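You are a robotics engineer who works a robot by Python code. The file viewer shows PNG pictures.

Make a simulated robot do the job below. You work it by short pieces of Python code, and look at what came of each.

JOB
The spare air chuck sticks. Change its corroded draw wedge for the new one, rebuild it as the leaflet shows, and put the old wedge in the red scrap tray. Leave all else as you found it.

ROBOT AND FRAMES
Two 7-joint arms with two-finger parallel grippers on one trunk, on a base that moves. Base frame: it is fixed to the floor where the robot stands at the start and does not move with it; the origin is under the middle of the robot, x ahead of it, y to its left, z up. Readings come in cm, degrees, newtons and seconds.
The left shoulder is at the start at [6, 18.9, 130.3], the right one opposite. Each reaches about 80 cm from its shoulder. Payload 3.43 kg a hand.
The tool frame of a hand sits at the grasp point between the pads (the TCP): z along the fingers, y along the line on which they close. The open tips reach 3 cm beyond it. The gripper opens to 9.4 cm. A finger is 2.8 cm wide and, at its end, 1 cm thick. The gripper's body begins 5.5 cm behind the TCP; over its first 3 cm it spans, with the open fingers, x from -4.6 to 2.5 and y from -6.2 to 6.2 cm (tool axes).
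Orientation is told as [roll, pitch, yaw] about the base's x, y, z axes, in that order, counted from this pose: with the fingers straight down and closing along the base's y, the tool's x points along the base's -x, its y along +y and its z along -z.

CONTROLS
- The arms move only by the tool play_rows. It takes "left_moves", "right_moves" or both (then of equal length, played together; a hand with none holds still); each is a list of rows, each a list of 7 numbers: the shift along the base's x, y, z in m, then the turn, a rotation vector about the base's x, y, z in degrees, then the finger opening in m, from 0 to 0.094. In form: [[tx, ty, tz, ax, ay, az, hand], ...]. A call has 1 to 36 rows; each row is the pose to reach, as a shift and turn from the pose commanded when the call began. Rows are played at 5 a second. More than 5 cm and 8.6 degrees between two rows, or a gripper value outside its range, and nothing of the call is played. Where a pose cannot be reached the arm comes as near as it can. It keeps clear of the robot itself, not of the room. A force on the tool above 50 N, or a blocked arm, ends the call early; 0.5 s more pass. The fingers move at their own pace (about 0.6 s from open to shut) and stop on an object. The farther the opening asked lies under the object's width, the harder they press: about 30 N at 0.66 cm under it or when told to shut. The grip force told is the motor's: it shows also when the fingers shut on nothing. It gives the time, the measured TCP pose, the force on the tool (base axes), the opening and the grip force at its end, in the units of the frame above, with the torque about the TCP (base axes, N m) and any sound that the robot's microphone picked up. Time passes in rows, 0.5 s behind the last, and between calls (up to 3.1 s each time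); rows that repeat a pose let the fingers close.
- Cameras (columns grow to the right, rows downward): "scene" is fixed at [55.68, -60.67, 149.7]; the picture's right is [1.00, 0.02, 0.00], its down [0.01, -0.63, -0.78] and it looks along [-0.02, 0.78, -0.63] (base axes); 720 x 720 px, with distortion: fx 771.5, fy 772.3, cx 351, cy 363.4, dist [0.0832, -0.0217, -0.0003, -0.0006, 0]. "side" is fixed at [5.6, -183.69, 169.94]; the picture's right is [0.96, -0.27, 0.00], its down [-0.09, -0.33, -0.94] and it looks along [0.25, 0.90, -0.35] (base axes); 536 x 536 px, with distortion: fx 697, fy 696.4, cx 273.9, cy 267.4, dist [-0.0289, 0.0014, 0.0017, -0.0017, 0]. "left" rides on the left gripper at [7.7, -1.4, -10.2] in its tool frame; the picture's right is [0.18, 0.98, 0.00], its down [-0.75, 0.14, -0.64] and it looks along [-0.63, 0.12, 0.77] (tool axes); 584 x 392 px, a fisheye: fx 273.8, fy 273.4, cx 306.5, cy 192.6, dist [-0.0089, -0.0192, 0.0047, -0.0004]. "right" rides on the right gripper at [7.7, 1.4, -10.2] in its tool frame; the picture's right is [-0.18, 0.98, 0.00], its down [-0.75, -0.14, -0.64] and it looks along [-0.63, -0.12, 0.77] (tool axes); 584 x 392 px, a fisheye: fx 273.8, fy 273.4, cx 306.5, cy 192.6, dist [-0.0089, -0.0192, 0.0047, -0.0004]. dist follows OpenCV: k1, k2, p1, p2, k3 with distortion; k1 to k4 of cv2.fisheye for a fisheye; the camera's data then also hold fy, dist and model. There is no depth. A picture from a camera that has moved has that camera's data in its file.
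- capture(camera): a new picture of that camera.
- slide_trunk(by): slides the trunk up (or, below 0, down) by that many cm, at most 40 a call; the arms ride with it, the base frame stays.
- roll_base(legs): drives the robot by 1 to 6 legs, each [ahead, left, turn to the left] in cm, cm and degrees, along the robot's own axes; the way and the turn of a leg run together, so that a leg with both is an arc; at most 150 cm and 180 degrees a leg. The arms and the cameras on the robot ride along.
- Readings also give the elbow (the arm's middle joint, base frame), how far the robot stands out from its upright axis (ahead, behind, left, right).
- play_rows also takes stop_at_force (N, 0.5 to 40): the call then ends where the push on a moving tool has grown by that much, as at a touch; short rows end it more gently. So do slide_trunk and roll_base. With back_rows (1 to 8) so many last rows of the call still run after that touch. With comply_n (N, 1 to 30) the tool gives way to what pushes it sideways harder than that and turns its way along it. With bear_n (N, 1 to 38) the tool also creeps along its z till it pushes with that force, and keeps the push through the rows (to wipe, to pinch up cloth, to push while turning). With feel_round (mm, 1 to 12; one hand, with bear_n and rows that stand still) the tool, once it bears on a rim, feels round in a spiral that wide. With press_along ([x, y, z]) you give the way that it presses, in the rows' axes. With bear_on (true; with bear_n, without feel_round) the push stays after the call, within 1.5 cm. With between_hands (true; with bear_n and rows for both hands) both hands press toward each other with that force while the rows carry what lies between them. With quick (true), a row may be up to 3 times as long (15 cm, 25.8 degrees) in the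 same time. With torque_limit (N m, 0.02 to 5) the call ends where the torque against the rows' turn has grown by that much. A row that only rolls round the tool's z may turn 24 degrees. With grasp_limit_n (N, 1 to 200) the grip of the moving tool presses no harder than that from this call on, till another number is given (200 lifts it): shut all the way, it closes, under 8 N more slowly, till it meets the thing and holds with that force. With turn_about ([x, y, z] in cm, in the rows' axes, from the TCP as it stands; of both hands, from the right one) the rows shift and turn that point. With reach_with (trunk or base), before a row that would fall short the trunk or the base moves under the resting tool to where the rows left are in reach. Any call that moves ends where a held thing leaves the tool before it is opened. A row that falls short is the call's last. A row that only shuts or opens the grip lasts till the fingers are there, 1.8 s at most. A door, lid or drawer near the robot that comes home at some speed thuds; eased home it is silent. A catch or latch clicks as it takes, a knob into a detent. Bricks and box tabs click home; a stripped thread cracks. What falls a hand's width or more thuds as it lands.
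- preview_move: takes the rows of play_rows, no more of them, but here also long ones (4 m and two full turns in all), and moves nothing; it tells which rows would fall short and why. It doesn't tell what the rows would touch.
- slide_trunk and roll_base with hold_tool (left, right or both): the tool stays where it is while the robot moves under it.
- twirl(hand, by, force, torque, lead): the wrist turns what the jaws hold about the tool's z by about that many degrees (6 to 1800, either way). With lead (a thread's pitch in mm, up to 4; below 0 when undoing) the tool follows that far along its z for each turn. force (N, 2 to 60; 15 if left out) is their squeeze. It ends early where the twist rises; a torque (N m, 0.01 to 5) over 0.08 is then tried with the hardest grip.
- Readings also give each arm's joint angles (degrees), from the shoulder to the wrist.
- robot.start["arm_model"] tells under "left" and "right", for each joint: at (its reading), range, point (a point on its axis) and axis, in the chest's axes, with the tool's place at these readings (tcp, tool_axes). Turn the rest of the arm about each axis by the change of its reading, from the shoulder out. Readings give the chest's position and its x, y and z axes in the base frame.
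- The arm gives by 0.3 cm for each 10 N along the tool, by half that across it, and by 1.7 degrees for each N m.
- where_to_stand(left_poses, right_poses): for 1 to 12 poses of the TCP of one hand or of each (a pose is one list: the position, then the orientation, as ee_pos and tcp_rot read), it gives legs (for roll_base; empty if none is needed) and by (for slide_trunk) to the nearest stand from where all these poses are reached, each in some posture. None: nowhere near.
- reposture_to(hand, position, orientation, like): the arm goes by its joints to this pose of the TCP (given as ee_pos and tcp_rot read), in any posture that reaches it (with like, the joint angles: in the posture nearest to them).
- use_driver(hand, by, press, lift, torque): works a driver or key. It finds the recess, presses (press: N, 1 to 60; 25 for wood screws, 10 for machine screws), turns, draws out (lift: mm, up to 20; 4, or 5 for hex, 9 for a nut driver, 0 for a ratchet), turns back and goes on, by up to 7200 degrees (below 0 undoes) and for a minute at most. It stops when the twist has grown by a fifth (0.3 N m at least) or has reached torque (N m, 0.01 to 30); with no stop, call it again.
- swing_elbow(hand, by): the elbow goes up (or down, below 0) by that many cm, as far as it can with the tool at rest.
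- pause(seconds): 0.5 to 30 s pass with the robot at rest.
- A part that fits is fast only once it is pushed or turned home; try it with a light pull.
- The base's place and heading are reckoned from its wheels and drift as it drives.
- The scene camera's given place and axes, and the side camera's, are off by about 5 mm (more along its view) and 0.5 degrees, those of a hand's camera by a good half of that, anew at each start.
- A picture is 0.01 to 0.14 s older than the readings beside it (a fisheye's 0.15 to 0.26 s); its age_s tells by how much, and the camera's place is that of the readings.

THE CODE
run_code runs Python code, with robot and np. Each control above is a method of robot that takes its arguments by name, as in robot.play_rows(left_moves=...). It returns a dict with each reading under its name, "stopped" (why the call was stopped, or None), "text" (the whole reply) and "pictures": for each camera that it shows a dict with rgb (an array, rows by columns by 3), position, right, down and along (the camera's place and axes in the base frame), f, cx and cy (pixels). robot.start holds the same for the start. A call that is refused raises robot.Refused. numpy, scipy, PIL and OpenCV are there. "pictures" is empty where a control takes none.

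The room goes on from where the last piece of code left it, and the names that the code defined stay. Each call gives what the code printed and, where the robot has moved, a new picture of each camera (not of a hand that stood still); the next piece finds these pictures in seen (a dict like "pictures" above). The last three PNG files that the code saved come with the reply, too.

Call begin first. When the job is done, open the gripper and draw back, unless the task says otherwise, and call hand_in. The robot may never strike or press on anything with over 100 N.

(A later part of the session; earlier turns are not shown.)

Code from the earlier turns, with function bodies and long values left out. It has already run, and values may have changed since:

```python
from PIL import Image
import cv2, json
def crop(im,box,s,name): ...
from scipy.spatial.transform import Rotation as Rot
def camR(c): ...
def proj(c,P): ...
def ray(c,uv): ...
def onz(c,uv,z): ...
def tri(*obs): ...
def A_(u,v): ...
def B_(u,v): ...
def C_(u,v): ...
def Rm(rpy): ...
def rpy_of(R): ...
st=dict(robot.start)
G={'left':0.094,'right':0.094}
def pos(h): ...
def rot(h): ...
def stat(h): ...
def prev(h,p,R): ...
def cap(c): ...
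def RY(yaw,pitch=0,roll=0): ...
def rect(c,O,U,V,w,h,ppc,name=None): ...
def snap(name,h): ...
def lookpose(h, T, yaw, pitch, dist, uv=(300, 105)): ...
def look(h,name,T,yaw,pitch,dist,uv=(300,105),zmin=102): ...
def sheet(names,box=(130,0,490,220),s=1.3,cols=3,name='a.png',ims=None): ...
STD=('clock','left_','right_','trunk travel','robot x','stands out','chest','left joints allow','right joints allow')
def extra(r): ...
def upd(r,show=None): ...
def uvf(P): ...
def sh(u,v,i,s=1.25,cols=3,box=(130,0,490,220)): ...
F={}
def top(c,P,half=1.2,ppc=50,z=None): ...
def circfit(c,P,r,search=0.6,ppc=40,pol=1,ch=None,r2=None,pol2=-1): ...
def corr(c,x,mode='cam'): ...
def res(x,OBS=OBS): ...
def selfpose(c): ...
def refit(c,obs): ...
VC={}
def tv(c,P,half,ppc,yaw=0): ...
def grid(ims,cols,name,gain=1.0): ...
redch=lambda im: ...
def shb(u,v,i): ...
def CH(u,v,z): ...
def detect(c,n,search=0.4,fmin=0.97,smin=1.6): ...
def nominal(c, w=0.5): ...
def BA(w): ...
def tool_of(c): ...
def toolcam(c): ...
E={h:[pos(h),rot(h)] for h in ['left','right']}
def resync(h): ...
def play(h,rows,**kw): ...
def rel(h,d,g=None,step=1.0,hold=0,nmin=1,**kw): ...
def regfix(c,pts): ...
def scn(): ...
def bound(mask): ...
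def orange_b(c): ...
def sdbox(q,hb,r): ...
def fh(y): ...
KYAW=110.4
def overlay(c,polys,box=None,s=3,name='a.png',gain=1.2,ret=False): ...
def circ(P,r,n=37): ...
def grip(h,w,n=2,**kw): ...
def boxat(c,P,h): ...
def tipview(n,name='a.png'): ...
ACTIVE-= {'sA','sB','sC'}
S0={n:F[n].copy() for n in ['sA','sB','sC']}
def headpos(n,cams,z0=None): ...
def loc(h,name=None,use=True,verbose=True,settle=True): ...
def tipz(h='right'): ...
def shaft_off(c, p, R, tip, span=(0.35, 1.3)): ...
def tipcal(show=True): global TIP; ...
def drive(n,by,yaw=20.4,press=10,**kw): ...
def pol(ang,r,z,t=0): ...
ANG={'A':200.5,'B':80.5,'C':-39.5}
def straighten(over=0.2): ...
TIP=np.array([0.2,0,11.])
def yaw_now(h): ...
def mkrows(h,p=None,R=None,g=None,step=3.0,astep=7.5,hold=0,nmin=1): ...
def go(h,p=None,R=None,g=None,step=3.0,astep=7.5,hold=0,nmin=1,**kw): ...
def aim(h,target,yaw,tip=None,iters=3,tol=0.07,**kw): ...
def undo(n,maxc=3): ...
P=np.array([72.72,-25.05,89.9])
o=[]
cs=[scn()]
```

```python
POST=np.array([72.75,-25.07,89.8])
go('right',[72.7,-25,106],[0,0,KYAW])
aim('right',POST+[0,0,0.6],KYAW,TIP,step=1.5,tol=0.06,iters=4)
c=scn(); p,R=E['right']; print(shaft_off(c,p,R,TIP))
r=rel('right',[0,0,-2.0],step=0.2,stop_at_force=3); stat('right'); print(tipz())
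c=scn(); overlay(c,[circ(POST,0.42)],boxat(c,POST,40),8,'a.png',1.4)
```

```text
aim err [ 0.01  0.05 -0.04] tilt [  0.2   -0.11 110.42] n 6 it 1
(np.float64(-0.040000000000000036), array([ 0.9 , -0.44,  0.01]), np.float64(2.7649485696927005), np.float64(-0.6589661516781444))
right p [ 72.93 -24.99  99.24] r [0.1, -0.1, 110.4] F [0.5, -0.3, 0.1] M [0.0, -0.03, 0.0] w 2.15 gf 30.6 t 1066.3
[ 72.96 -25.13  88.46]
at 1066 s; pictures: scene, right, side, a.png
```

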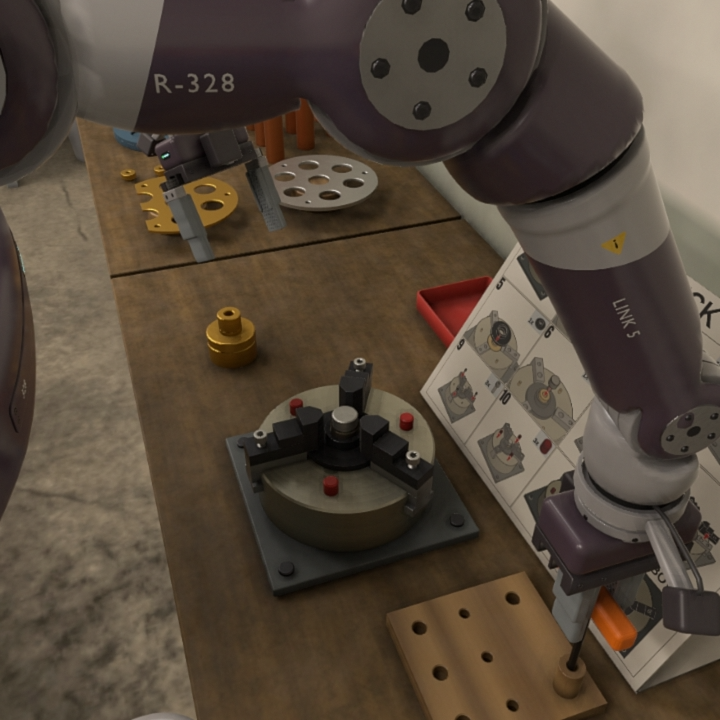

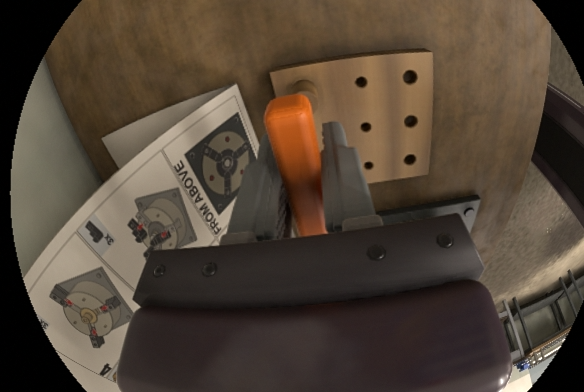

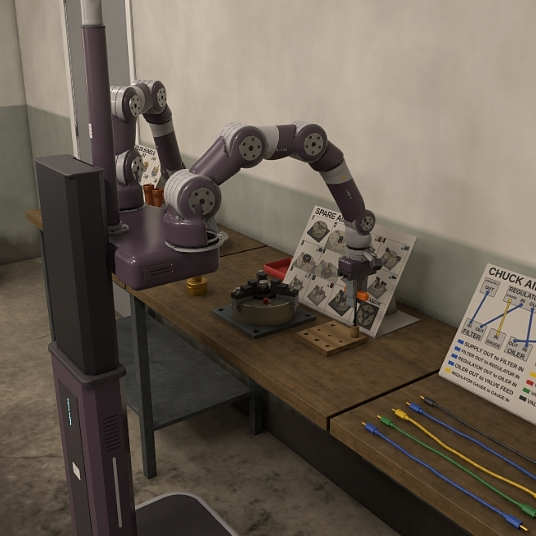

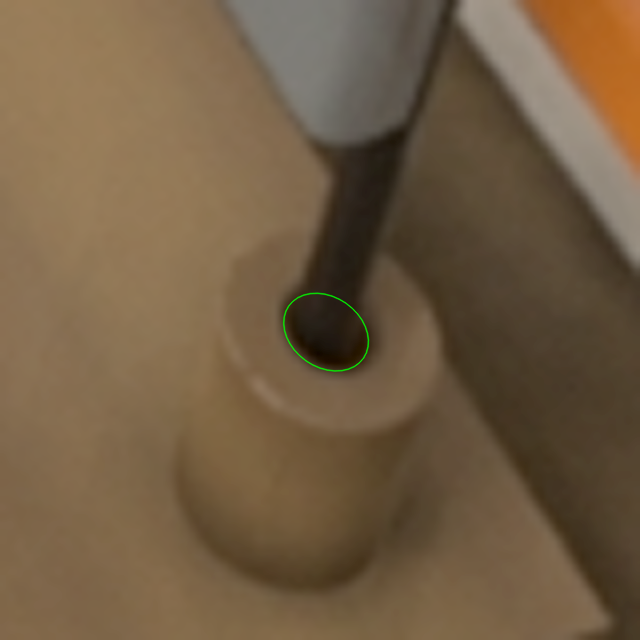

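```python
r=rel('right',[0,0,-3.2],step=0.25,stop_at_force=3); stat('right')
grip('right',5,3); rel('right',[0,0,9],step=2); c=loc('right','k3')
def vplane(c,ang,t,r0=1,r1=12,z0=88.5,z1=98.5,ppc=60):
    O=pol(ang,r0,z1,t); U=pol(ang,1,0)-pol(ang,0,0)
    im=rect(c,O,U,[0,0,-1],r1-r0,z1-z0,ppc); im=(255*(im/255.)**(1/1.8)).astype(np.uint8)
    for r_ in range(int(np.ceil(r0)),int(r1)+1):
        x_=int((r_-r0)*ppc); cv2.line(im,(x_,0),(x_,12),(0,255,0),1); cv2.putText(im,str(r_),(x_+2,22),0,0.4,(0,255,0),1)
        for z_ in range(int(np.ceil(z0)),int(z1)+1): cv2.circle(im,(x_,int((z1-z_)*ppc)),1,(0,255,0),-1)
    for z_ in range(int(np.ceil(z0)),int(z1)+1): cv2.putText(im,str(z_),(2,int((z1-z_)*ppc)+4),0,0.4,(0,255,0),1)
    return im
grid([vplane(VC['s0'],ANG['A'],1.2),vplane(VC['kl'],ANG['A'],-1.2),vplane(VC['s0'],ANG['C'],-1.2),vplane(VC['kl'],ANG['B'],1.2)],2,'a.png')
```

```text
STOPPED: stopped in row 13 (right hand): the force on the tool changed by as much as was asked; the commanded pose now lies on the row's line, as far along as the tool got
  > stopped in row 13 (right hand): the force on the tool changed by as much as was asked; the commanded pose now lies on the row's line, as far along as the tool got
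right p [ 72.8  -24.83  96.32] r [0.2, -0.1, 110.4] F [0.8, -0.4, 1.1] M [-0.08, -0.03, -0.01] w 2.15 gf 30.1 t 1069.4
loc right [ 72.71 -24.75 105.41] [  0.23   0.02 110.36] d(est) [-0.09  0.08  0.09] d(read) [-0.08  0.1   0.04] ['L0', 'L1', 'L2', 'S1', 'S2'] res 0.11
at 1073 s; pictures: scene, right, side, a.png
```

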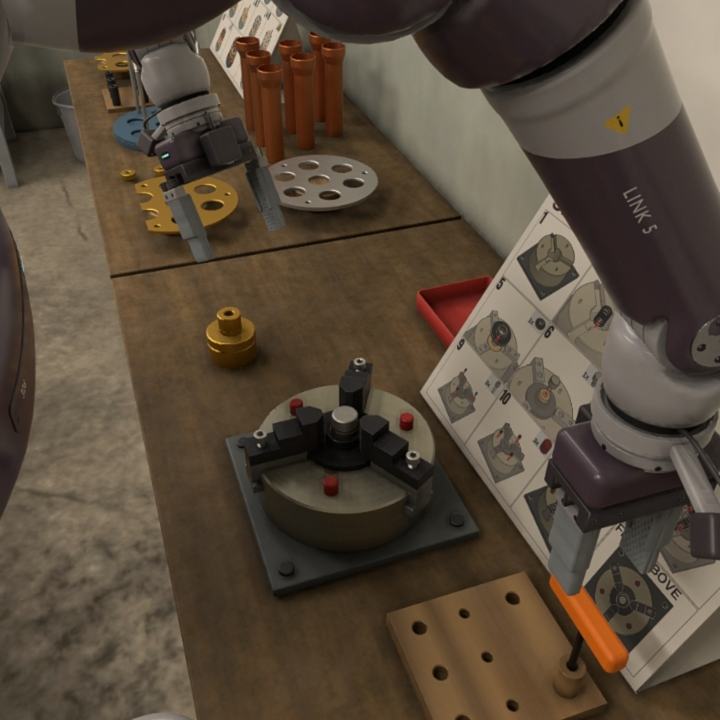

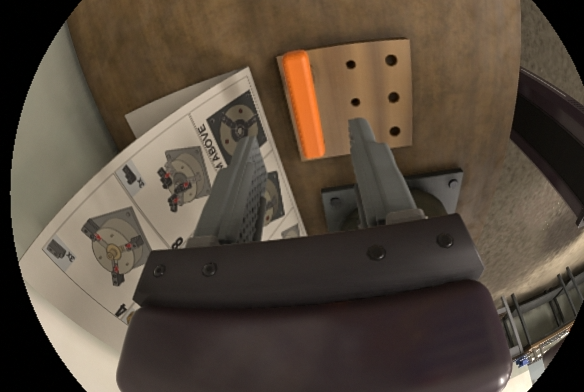

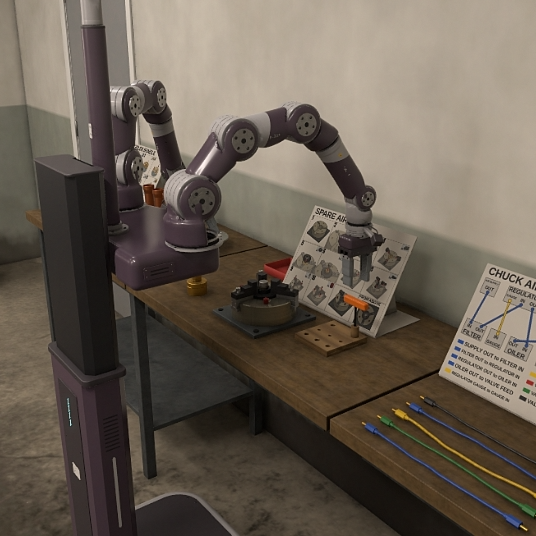

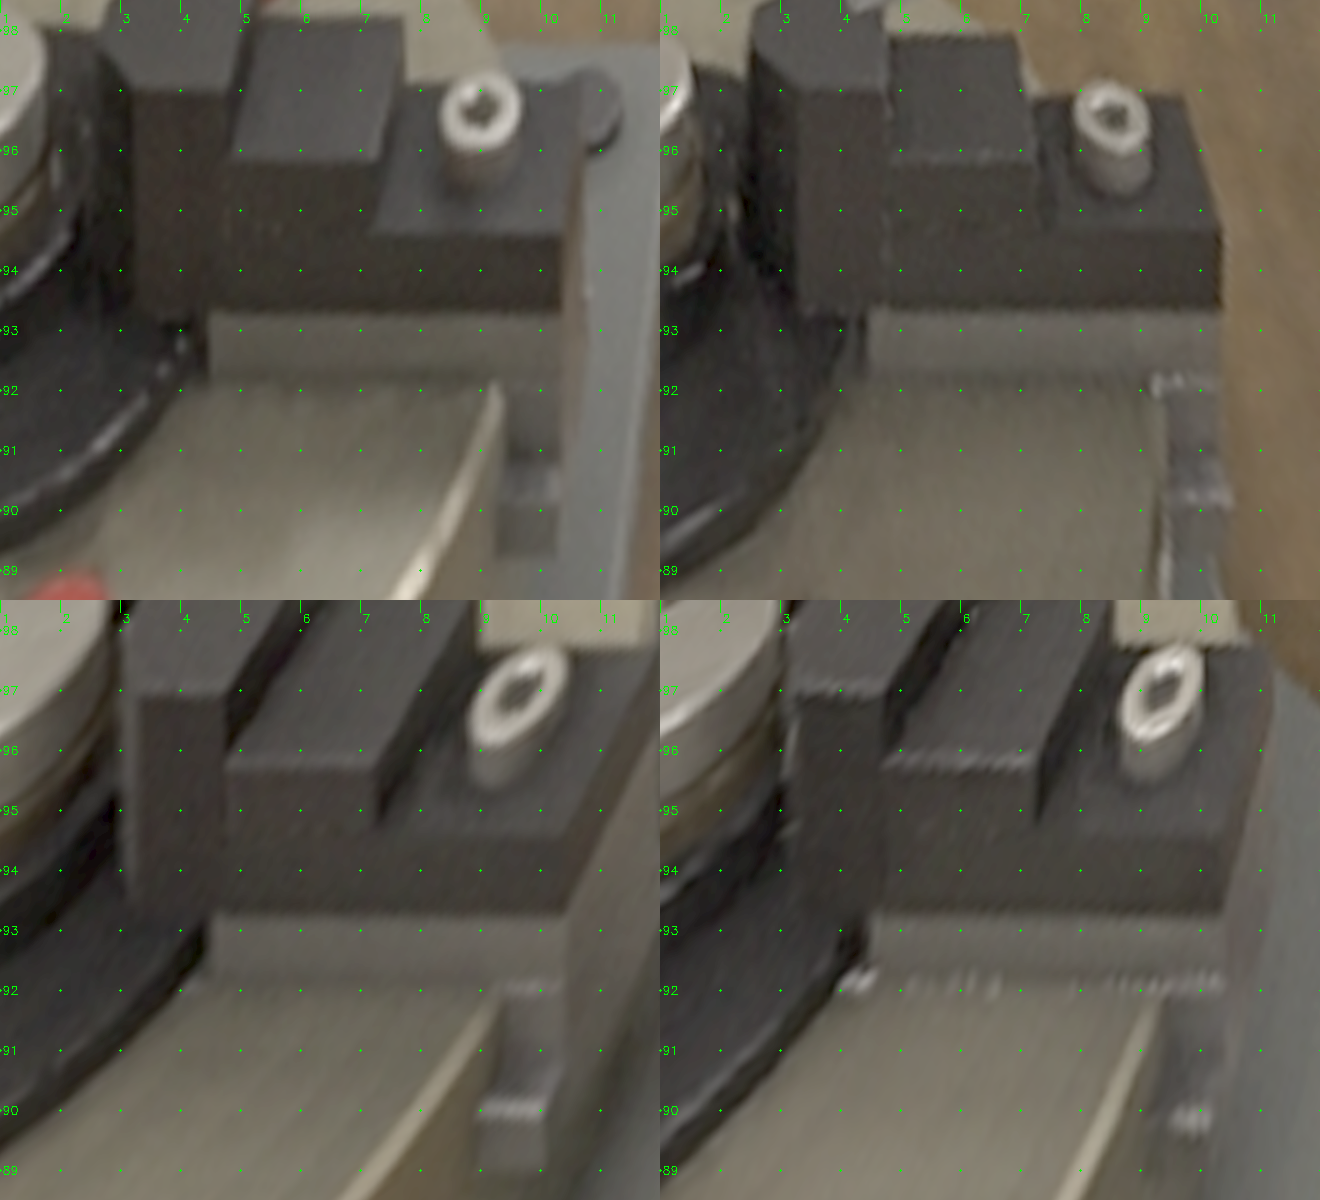

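```python
YAW={'A':20.5,'B':80.5,'C':-39.5}
def tool_pt(h,P): return (np.array(P)-E[h][0])@E[h][1]
def tool_view(h,c,polys,box=(230,60,370,200),s=6,name='a.png',ret=False):
    return overlay(toolcam(c),polys,box,s,name,1.4,ret)
def pick_screw(J):
    n='s'+J; yaw=YAW[J]; P=F[n].copy()
    out=pol(ANG[J],1,0)-pol(ANG[J],0,0)
    T=P+out*0.45; T[2]=P[2]-0.85+3.0
    go('right',[E['right'][0][0],E['right'][0][1],max(105,E['right'][0][2])])
    go('right',[T[0],T[1],105],[0,0,yaw],g=3.0)
    c=aim('right',T+[0,0,1.6],yaw,step=2)
    r=go('right',T,None,step=0.5,stop_at_force=4)
    if r['stopped']: stat('right'); return None
    c=loc('right'); grip('right',0,3); stat('right'); c=loc('right')
    hp=tool_pt('right',P); print('head in tool',hp)
    r=rel('right',[0,0,1.2],step=0.2,stop_at_force=6); stat('right')
    if r['stopped']: return None
    rel('right',[0,0,4],step=1); return hp
hp=pick_screw('C')
c=loc('right'); tool_view('right',c,[circ([hp[0],0,hp[2]],0.65),circ([hp[0],0,hp[2]+2.8],0.4)])
cs=scn(); p,R=E['right']; overlay(cs,[circ(p+R@[hp[0],0,hp[2]+2.8],0.4)],boxat(cs,p+R@[0,0,4],50),7,'b.png',1.4)
```

```text
aim err [-0.01  0.01 -0.18] tilt [ -0.19  -0.14 -39.29] n 3 it 1
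loc right [60.53 -7.84 98.14] [ -0.27  -0.11 -39.28] d(est) [ 0.02 -0.01 -0.09] d(read) [-0.19  0.12 -0.  ] ['K', 'pAC', 'pBC'] res 0.13
right p [60.75 -7.91 98.17] r [-0.2, -0.2, -39.2] F [-0.1, -0.4, -0.3] M [-0.01, 0.01, -0.01] w 1.23 gf 29.8 t 1082.5
loc right [60.56 -7.79 98.16] [ -0.32  -0.17 -39.26] d(est) [0.03 0.04 0.03] d(read) [-0.19  0.12 -0.01] ['L0', 'L1', 'L2', 'pAC', 'pBC'] res 0.15
head in tool [ 0.47 -0.04  2.09]
right p [60.5  -7.8  99.19] r [-0.2, -0.2, -39.3] F [0.9, 0.6, 0.8] M [-0.01, -0.03, 0.01] w 1.23 gf 30.0 t 1084.7
loc right [ 60.56  -7.73 103.36] [ -0.3   -0.26 -39.27] d(est) [-0.    0.06 -0.01] d(read) [-0.04  0.11  0.07] ['L0', 'L1', 'L2', 'pAC', 'pBC'] res 0.18
at 1087 s; pictures: scene, right, side, a.png, b.png
```

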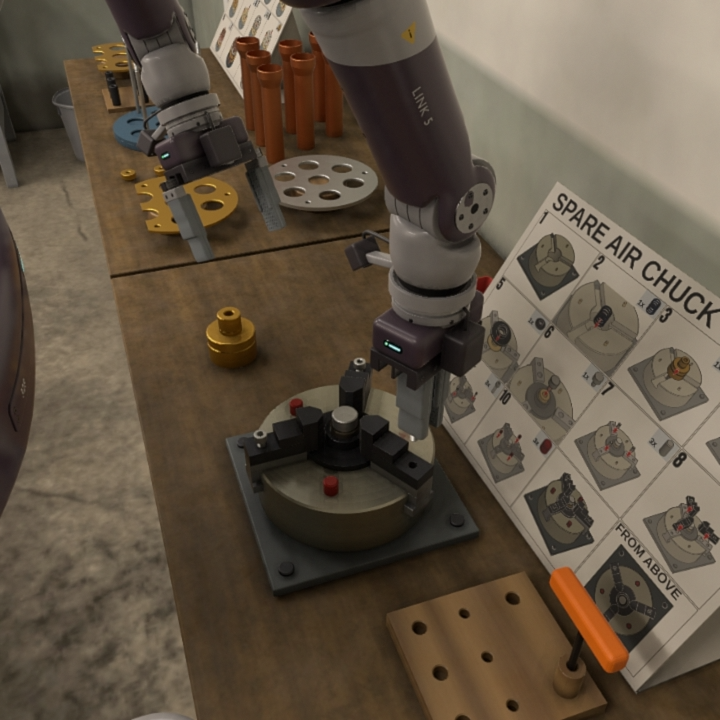

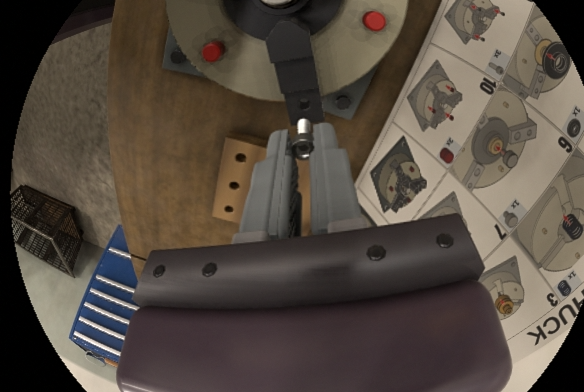

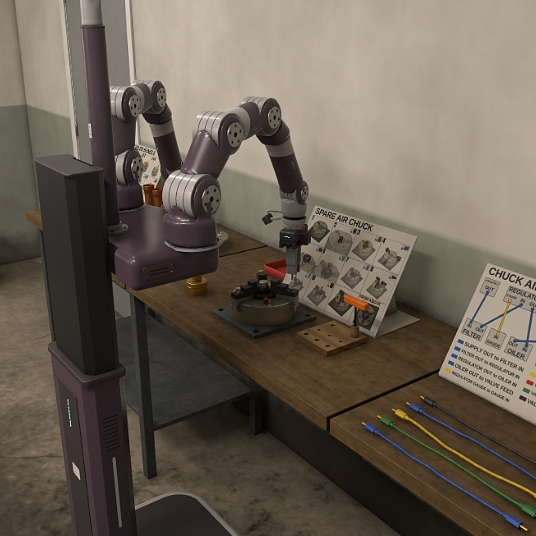

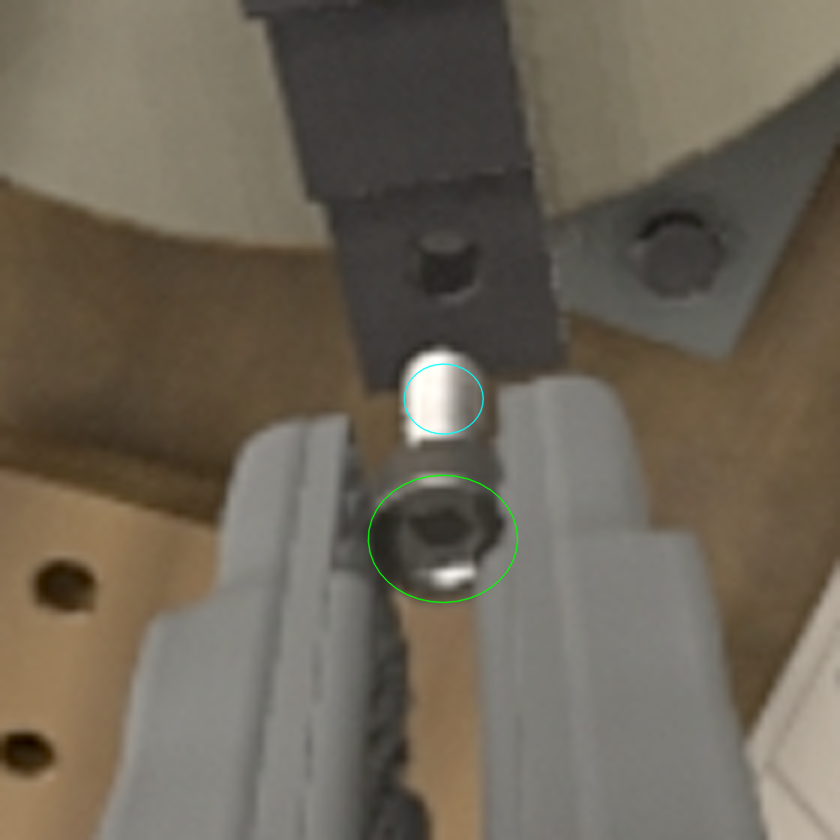

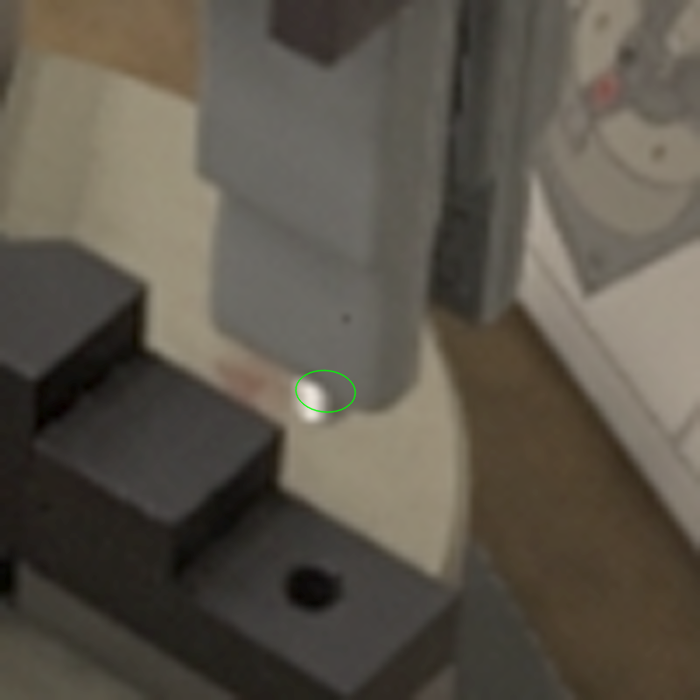

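```python
STIP=np.array([0.47,0,5.15])
def toolplane(c,h,axis,off,ppc=45):
    p,R=E[h]
    if axis=='y': O=p+R@[11,off,-16]; U=-R[:,0]; lab=lambda i:11-i
    else: O=p+R@[off,-11,-16]; U=R[:,1]; lab=lambda i:i-11
    Wd=18 if axis=='y' else 22
    im=rect(c,O,U,R[:,2],Wd,22,ppc); im=(255*(im/255.)**(1/1.6)).astype(np.uint8)
    for i in range(Wd+1):
        cv2.putText(im,str(lab(i)),(int(i*ppc),12),0,0.4,(0,255,0),1)
        for j in range(23): cv2.circle(im,(int(i*ppc),int(j*ppc)),1,(0,255,0),-1)
    for j in range(23): cv2.putText(im,str(j-16),(2,int(j*ppc)+4),0,0.4,(0,255,0),1)
    return im
go('right',[58,-14,104],[0,0,0]); loc('right')
a1=toolplane(scn(),'right','y',-1.5,36); a2=toolplane(corr(dict(cap('side')),np.zeros(6)),'right','y',0,36)
go('right',[58,-14,104],[0,0,-90]); loc('right')
a3=toolplane(scn(),'right','x',-4.6,36)
Image.fromarray(np.hstack([a1,a3])).save('a.png');Image.fromarray(a2).save('b.png')
```

```text
loc right [ 58.03 -14.07 104.07] [ 0.13  0.21 -0.3 ] d(est) [ 0.03 -0.07  0.07] d(read) [-0.03  0.02  0.08] ['K', 'L0', 'L1', 'L2', 'S1', 'S2', 'knob', 'pAC', 'pBC'] res 0.13
loc right [ 57.97 -14.01 103.95] [  0.2   -0.08 -89.63] d(est) [-0.03 -0.01 -0.05] d(read) [-0.12  0.06  0.09] ['K', 'L0', 'L1', 'L2', 'S0', 'S1', 'S2', 'pAC'] res 0.14
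at 1092 s; pictures: scene, right, side, a.png, b.png
```

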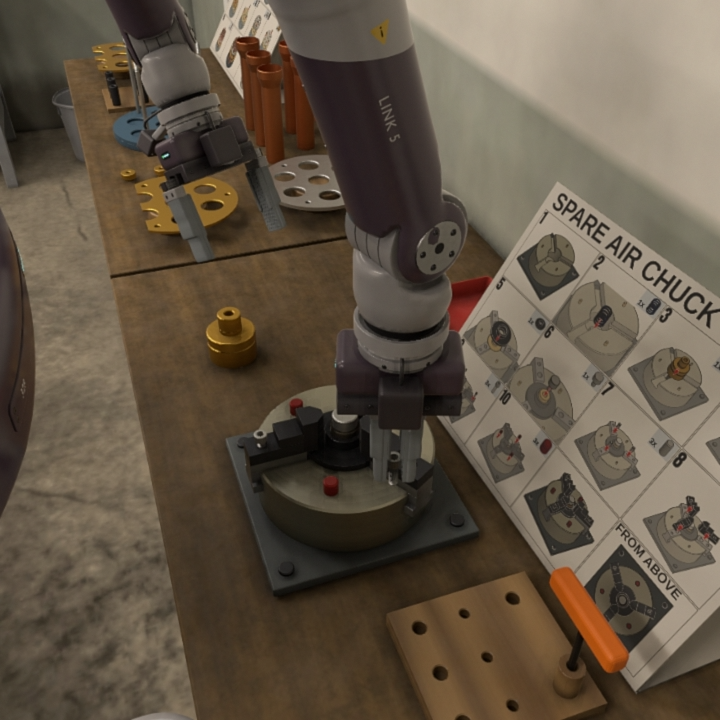

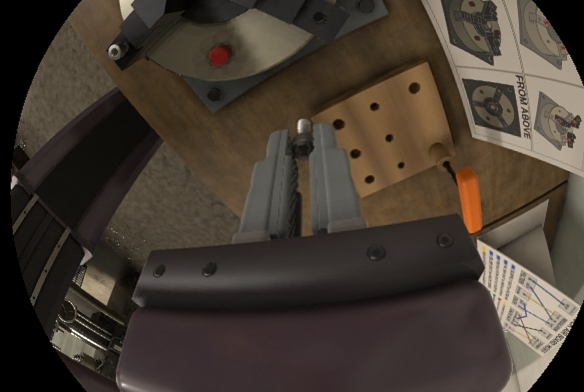

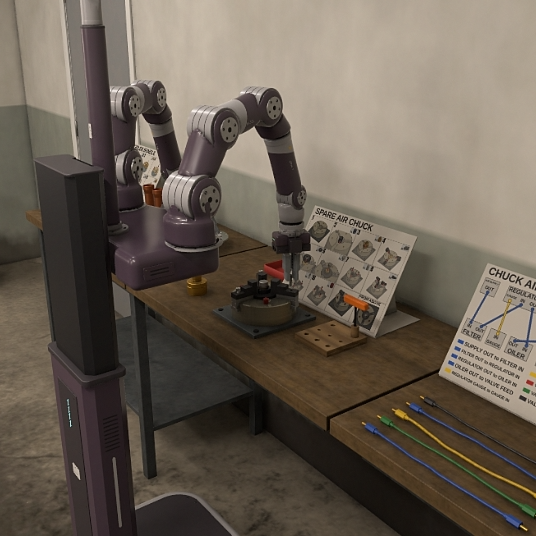

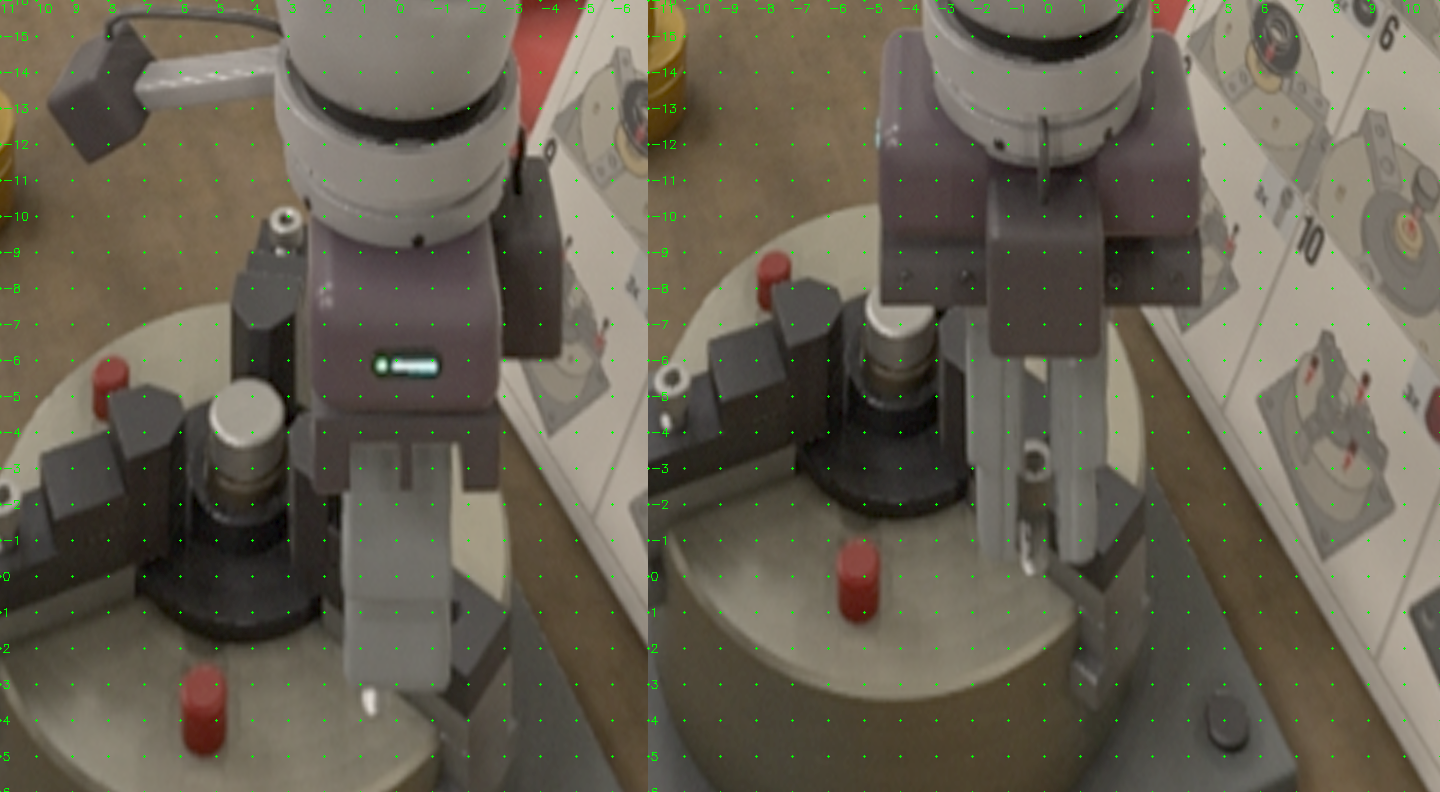

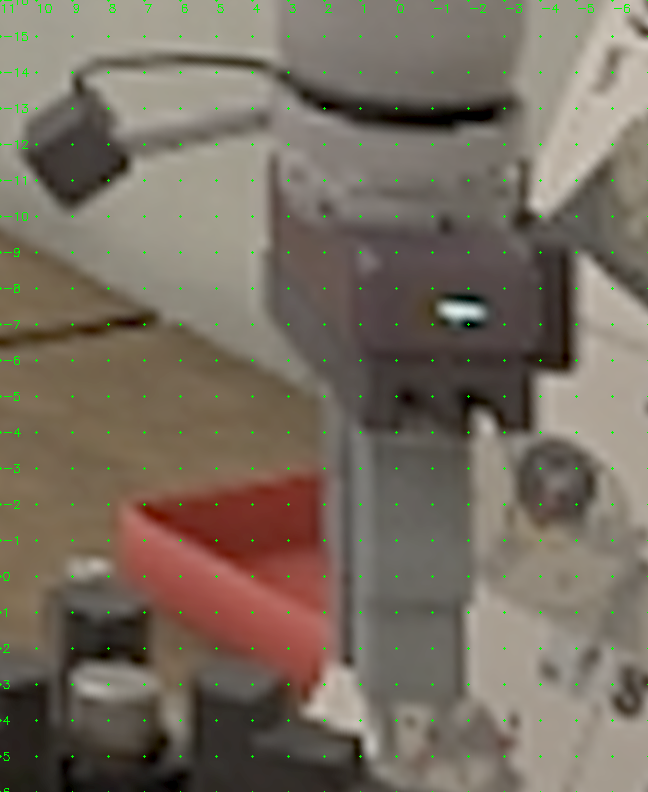

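```python
def put_in(h,hole,yaw,tip,depth,over=0.35,fstop=3,zsafe=None,show=True):
    hole=np.array(hole,float); R=RY(yaw); T=hole-R@tip
    zs=zsafe or max(E[h][0][2],T[2]+3)
    go(h,[T[0],T[1],zs],[0,0,yaw])
    go(h,T+[0,0,2],None,step=2,stop_at_force=5)
    c=aim(h,hole+[0,0,over],yaw,tip,step=0.7,tol=0.045,iters=4)
    if show: overlay(c,[circ(hole,0.45),circ(c['p']+c['Rt']@tip,0.4)],boxat(c,hole,50),7,'a.png',1.4)
    r=rel(h,[0,0,-over-depth],step=0.15,stop_at_force=fstop); c=loc(h,verbose=False)
    d=hole[2]-(E[h][0]+E[h][1]@tip)[2]; print('  depth %.2f'%d,st[h+'_force'],st[h+'_moment']); return d
ACTIVE-={'S0'}
go('right',[60,-16,104],[0,0,20.4])
d=put_in('right',F['S0'],20.4,STIP,2.0)
```

```text
aim err [ 0.03 -0.03 -0.01] tilt [-0.26  0.31 20.11] n 5 it 3
STOPPED: stopped in row 9 (right hand): the force on the tool changed by as much as was asked; the commanded pose now lies on the row's line, as far along as the tool got
  > stopped in row 9 (right hand): the force on the tool changed by as much as was asked; the commanded pose now lies on the row's line, as far along as the tool got
  depth 0.71 [-0.3, 0.9, -0.1] [0.05, 0.05, -0.02]
at 1108 s; pictures: scene, right, side, a.png
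```

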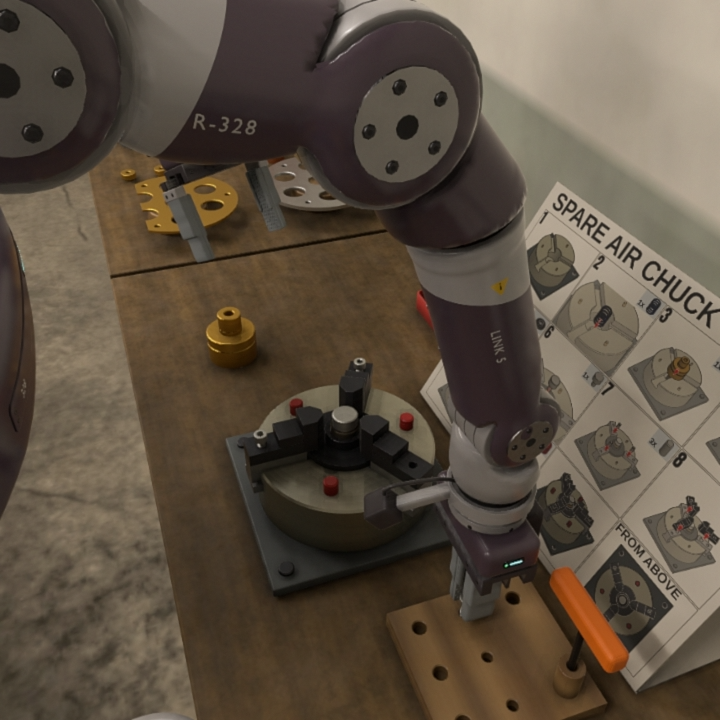

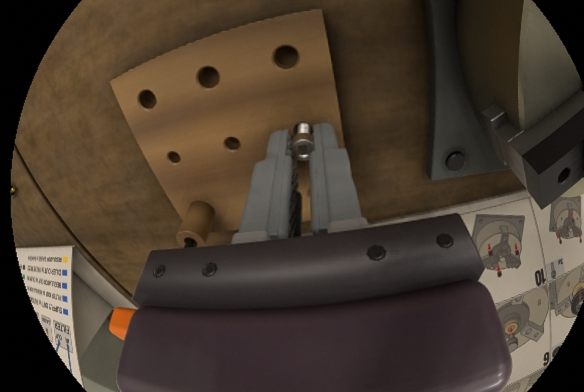

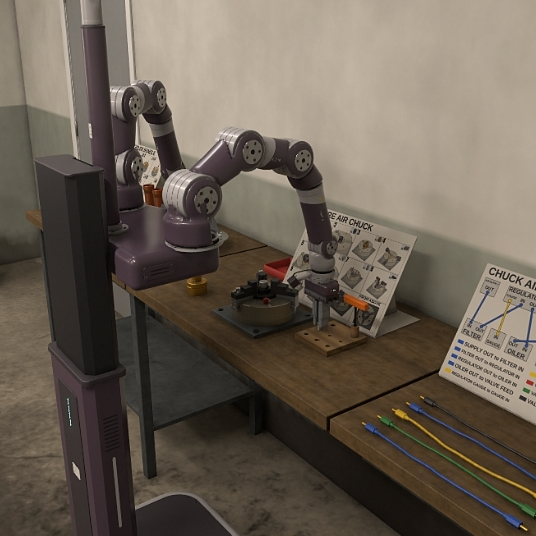

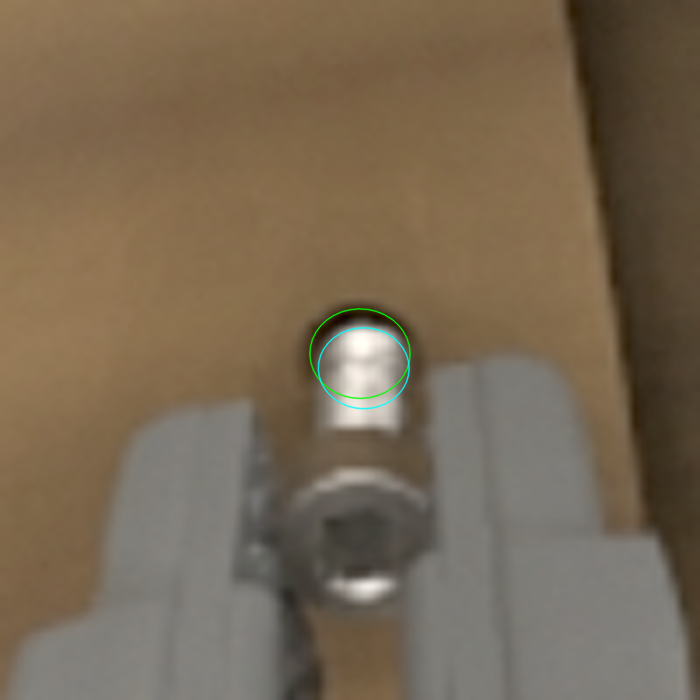

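```python
r=rel('right',[0,0,-0.8],step=0.1,stop_at_force=7); c=loc('right',verbose=False); print((E['right'][0]+E['right'][1]@STIP)-F['S0'],st['right_force'])
grip('right',2.6,3); c1=loc('right','sc0')
rel('right',[0,0,4],step=1); c2=loc('right','sc1')
P=F['S0']+[0,0,2.3]
cs=[scn(),c1,c2]
grid([overlay(c,[circ(P,0.65),circ(F['S0'],0.45)],boxat(c,P,35),6,None,1.4,True) for c in cs],3,'a.png')
```

```text
STOPPED: stopped in row 4 (right hand): the force on the tool changed by as much as was asked; the commanded pose now lies on the row's line, as far along as the tool got
  > stopped in row 4 (right hand): the force on the tool changed by as much as was asked; the commanded pose now lies on the row's line, as far along as the tool got
[-0.04  0.1  -0.72] [-0.3, -0.4, -0.4]
loc right [ 65.31 -18.12  90.94] [-0.38  0.33 20.08] d(est) [-0.03 -0.02 -0.08] d(read) [-0.2   0.1  -0.07] ['K', 'L0', 'L1', 'L2', 'S1', 'S2'] res 0.11
loc right [ 65.32 -18.02  95.05] [-0.39  0.28 20.1 ] d(est) [0.01 0.1  0.11] d(read) [-0.08 -0.04 -0.07] ['K', 'L0', 'L1', 'L2', 'S1', 'S2'] res 0.08
at 1113 s; pictures: scene, right, side, a.png
```

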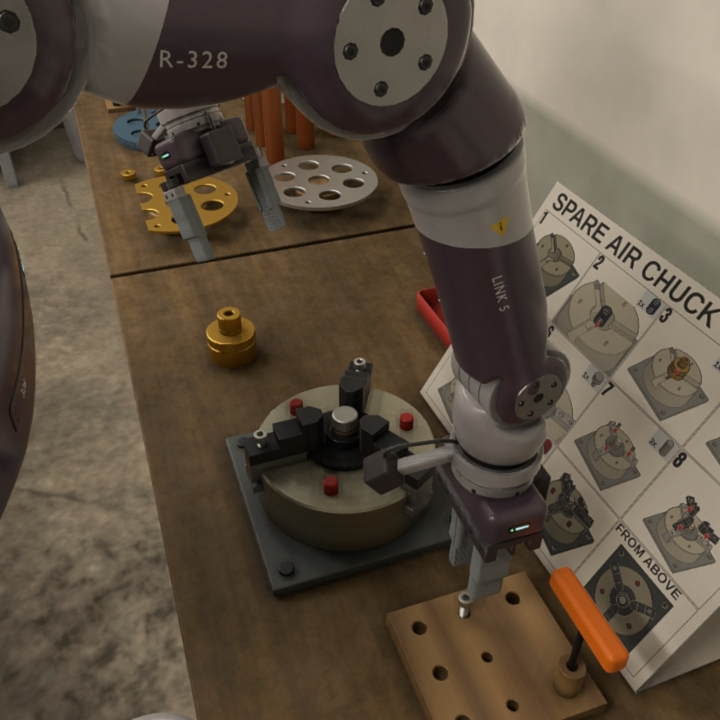

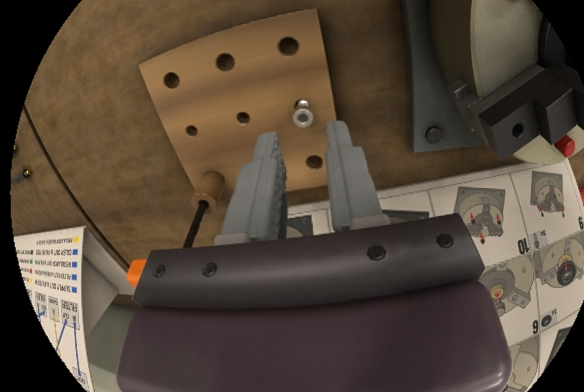

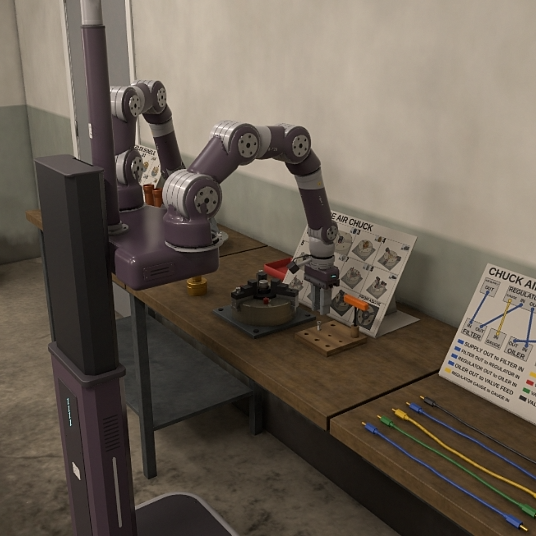

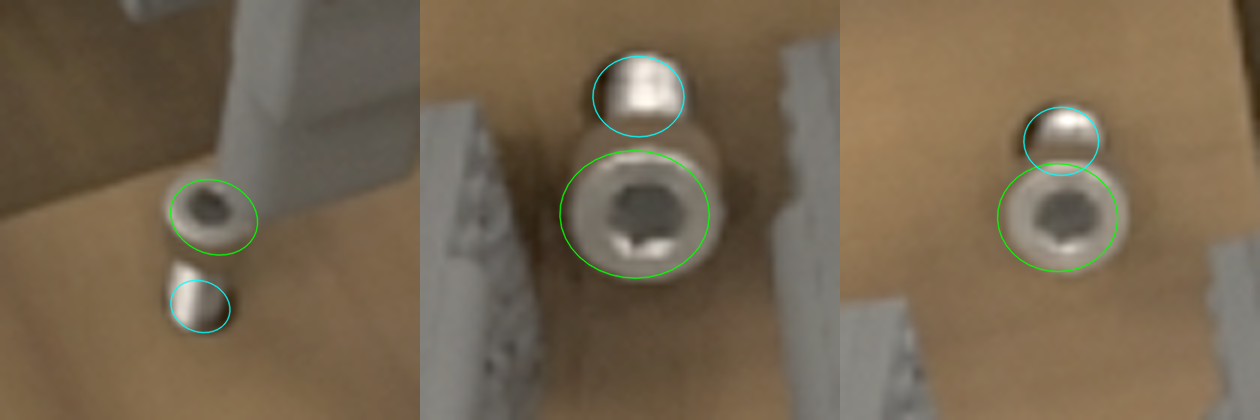

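```python
_upd=upd
def upd(r,show=None):
    for k,v in r.items():
        if k not in('pictures',): st[k]=v
    s=r.get('stopped')
    if s: print('  STOP:',s[:32] if 'force on the tool changed' in s else s)
    for l in r.get('text','').split('\n'):
        if not l.startswith(STD) and l.strip() and not(s and s in l): print('  >',l)
    return r
YAW['A']=200.5
def up(h,z=105,step=2):
    p=E[h][0]
    if p[2]<z: go(h,[p[0],p[1],z],step=step)
def park_screw(J,hole,yaw):
    hp=pick_screw(J)
    if hp is None: return
    tip=np.array([hp[0],0,hp[2]+3.06]); up('right',105)
    ACTIVE.discard(hole)
    go('right',[62,-21,105],[0,0,yaw]); print(st['right_joint angles'])
    d=put_in('right',F[hole],yaw,tip,1.3,zsafe=105)
    return d
d=park_screw('B','S1',-146)
```

```text
aim err [ 0.06  0.   -0.04] tilt [ 0.36 -0.21 80.56] n 2 it 1
loc right [54.87  7.21 98.05] [ 0.39 -0.2  80.61] d(est) [-0.04  0.02 -0.19] d(read) [-0.02  0.09  0.08] ['pAB', 'pBC'] res 0.05
right p [54.92  7.16 97.96] r [0.3, -0.2, 80.7] F [1.5, 0.0, 0.0] M [0.01, -0.03, 0.02] w 1.17 gf 30.2 t 1122.5
loc right [54.89  7.26 98.06] [ 0.31 -0.17 80.67] d(est) [0.02 0.04 0.01] d(read) [-0.03  0.1   0.1 ] ['pAB', 'pBC'] res 0.06
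head in tool [ 0.52 -0.04  1.97]
right p [54.73  7.26 99.24] r [0.4, 0.0, 80.7] F [0.1, 0.5, -0.9] M [0.02, -0.02, -0.02] w 1.17 gf 29.5 t 1124.8
[-1.1, 25.8, 38.6, 94.2, 0.5, 21.4, 167.8]
  aim err [-0.04 -0.   -0.04] tilt [  -0.2    -0.07 -146.01] n 3 it 2
  STOP: stopped in row 10 (right hand): 
  depth 0.69 [0.9, 0.1, 0.2] [0.02, 0.04, 0.01]
at 1146 s; pictures: scene, right, side, a.png
```

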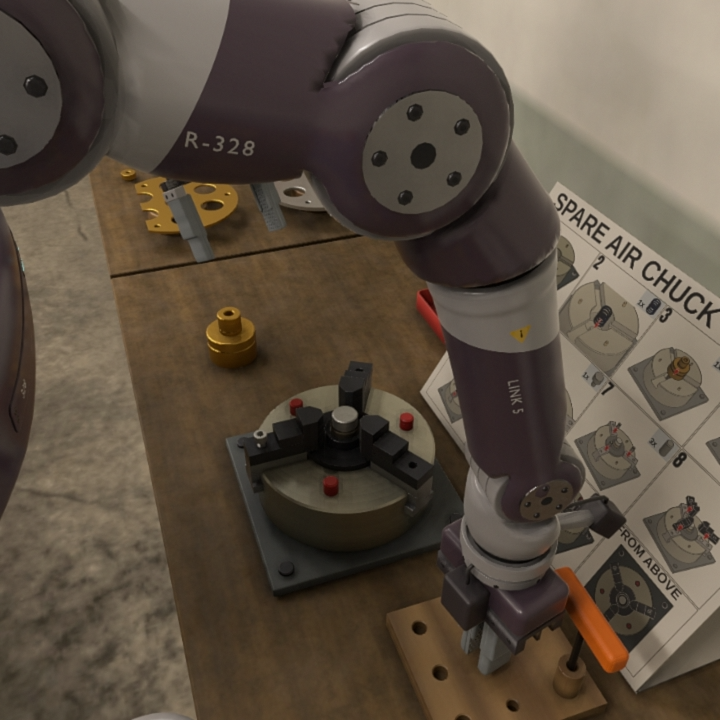

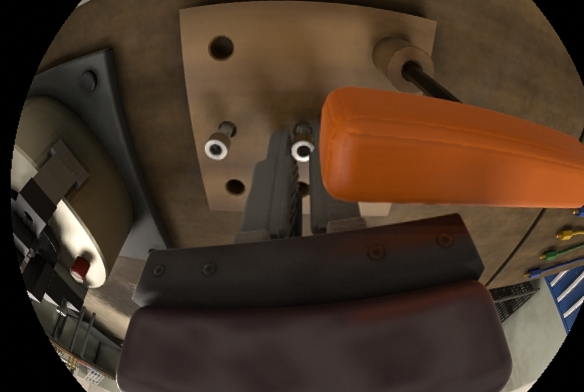

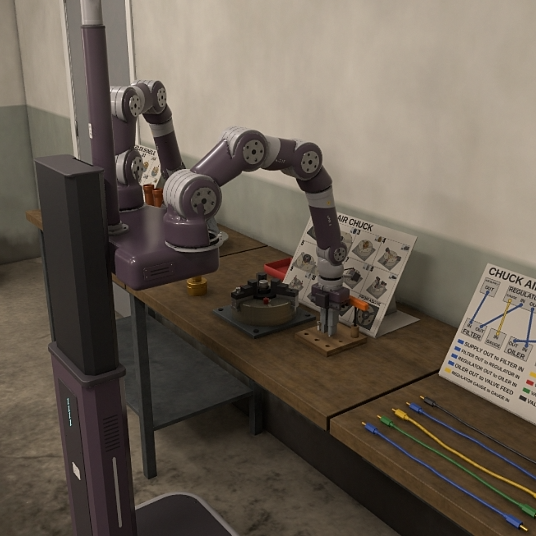

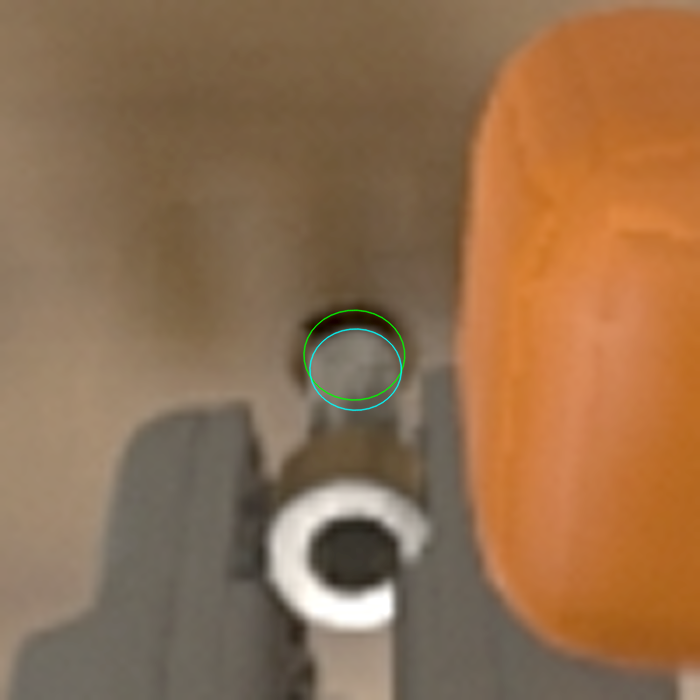

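```python
grip('right',2.6,3); up('right',105,1.5)
go('right',[55,-15,105],[0,0,20])
d=park_screw('A','S2',-152)
```

```text
aim err [ 0.04 -0.04  0.09] tilt [   0.29    0.12 -159.78] n 2 it 1
loc right [44.68 -5.18 98.23] [   0.2     0.17 -159.77] d(est) [-0.05 -0.01 -0.05] d(read) [0.01 0.05 0.06] ['pAB', 'pAC'] res 0.04
right p [44.72 -5.2  98.19] r [0.2, 0.0, -159.8] F [-1.1, 1.9, 0.6] M [0.04, 0.02, 0.01] w 1.22 gf 29.5 t 1167.2
loc right [44.71 -5.19 98.27] [   0.14    0.08 -159.73] d(est) [ 0.03 -0.01  0.04] d(read) [-0.01  0.01  0.09] ['pAB', 'pAC'] res 0.06
head in tool [ 0.47 -0.03  2.14]
right p [44.85 -5.19 99.5 ] r [0.3, 0.0, -159.8] F [0.5, -0.3, -0.7] M [0.02, 0.04, 0.02] w 1.22 gf 30.1 t 1169.6
[-0.9, 29.5, 36.3, 94.7, 1.0, 19.3, 173.0]
  aim err [ 0.02 -0.03  0.1 ] tilt [  -0.06   -0.31 -151.8 ] n 2 it 2
  STOP: stopped in row 10 (right hand): 
  depth 0.73 [0.7, -0.4, 0.4] [-0.03, -0.01, 0.02]
at 1195 s; pictures: scene, right, side, a.png
```

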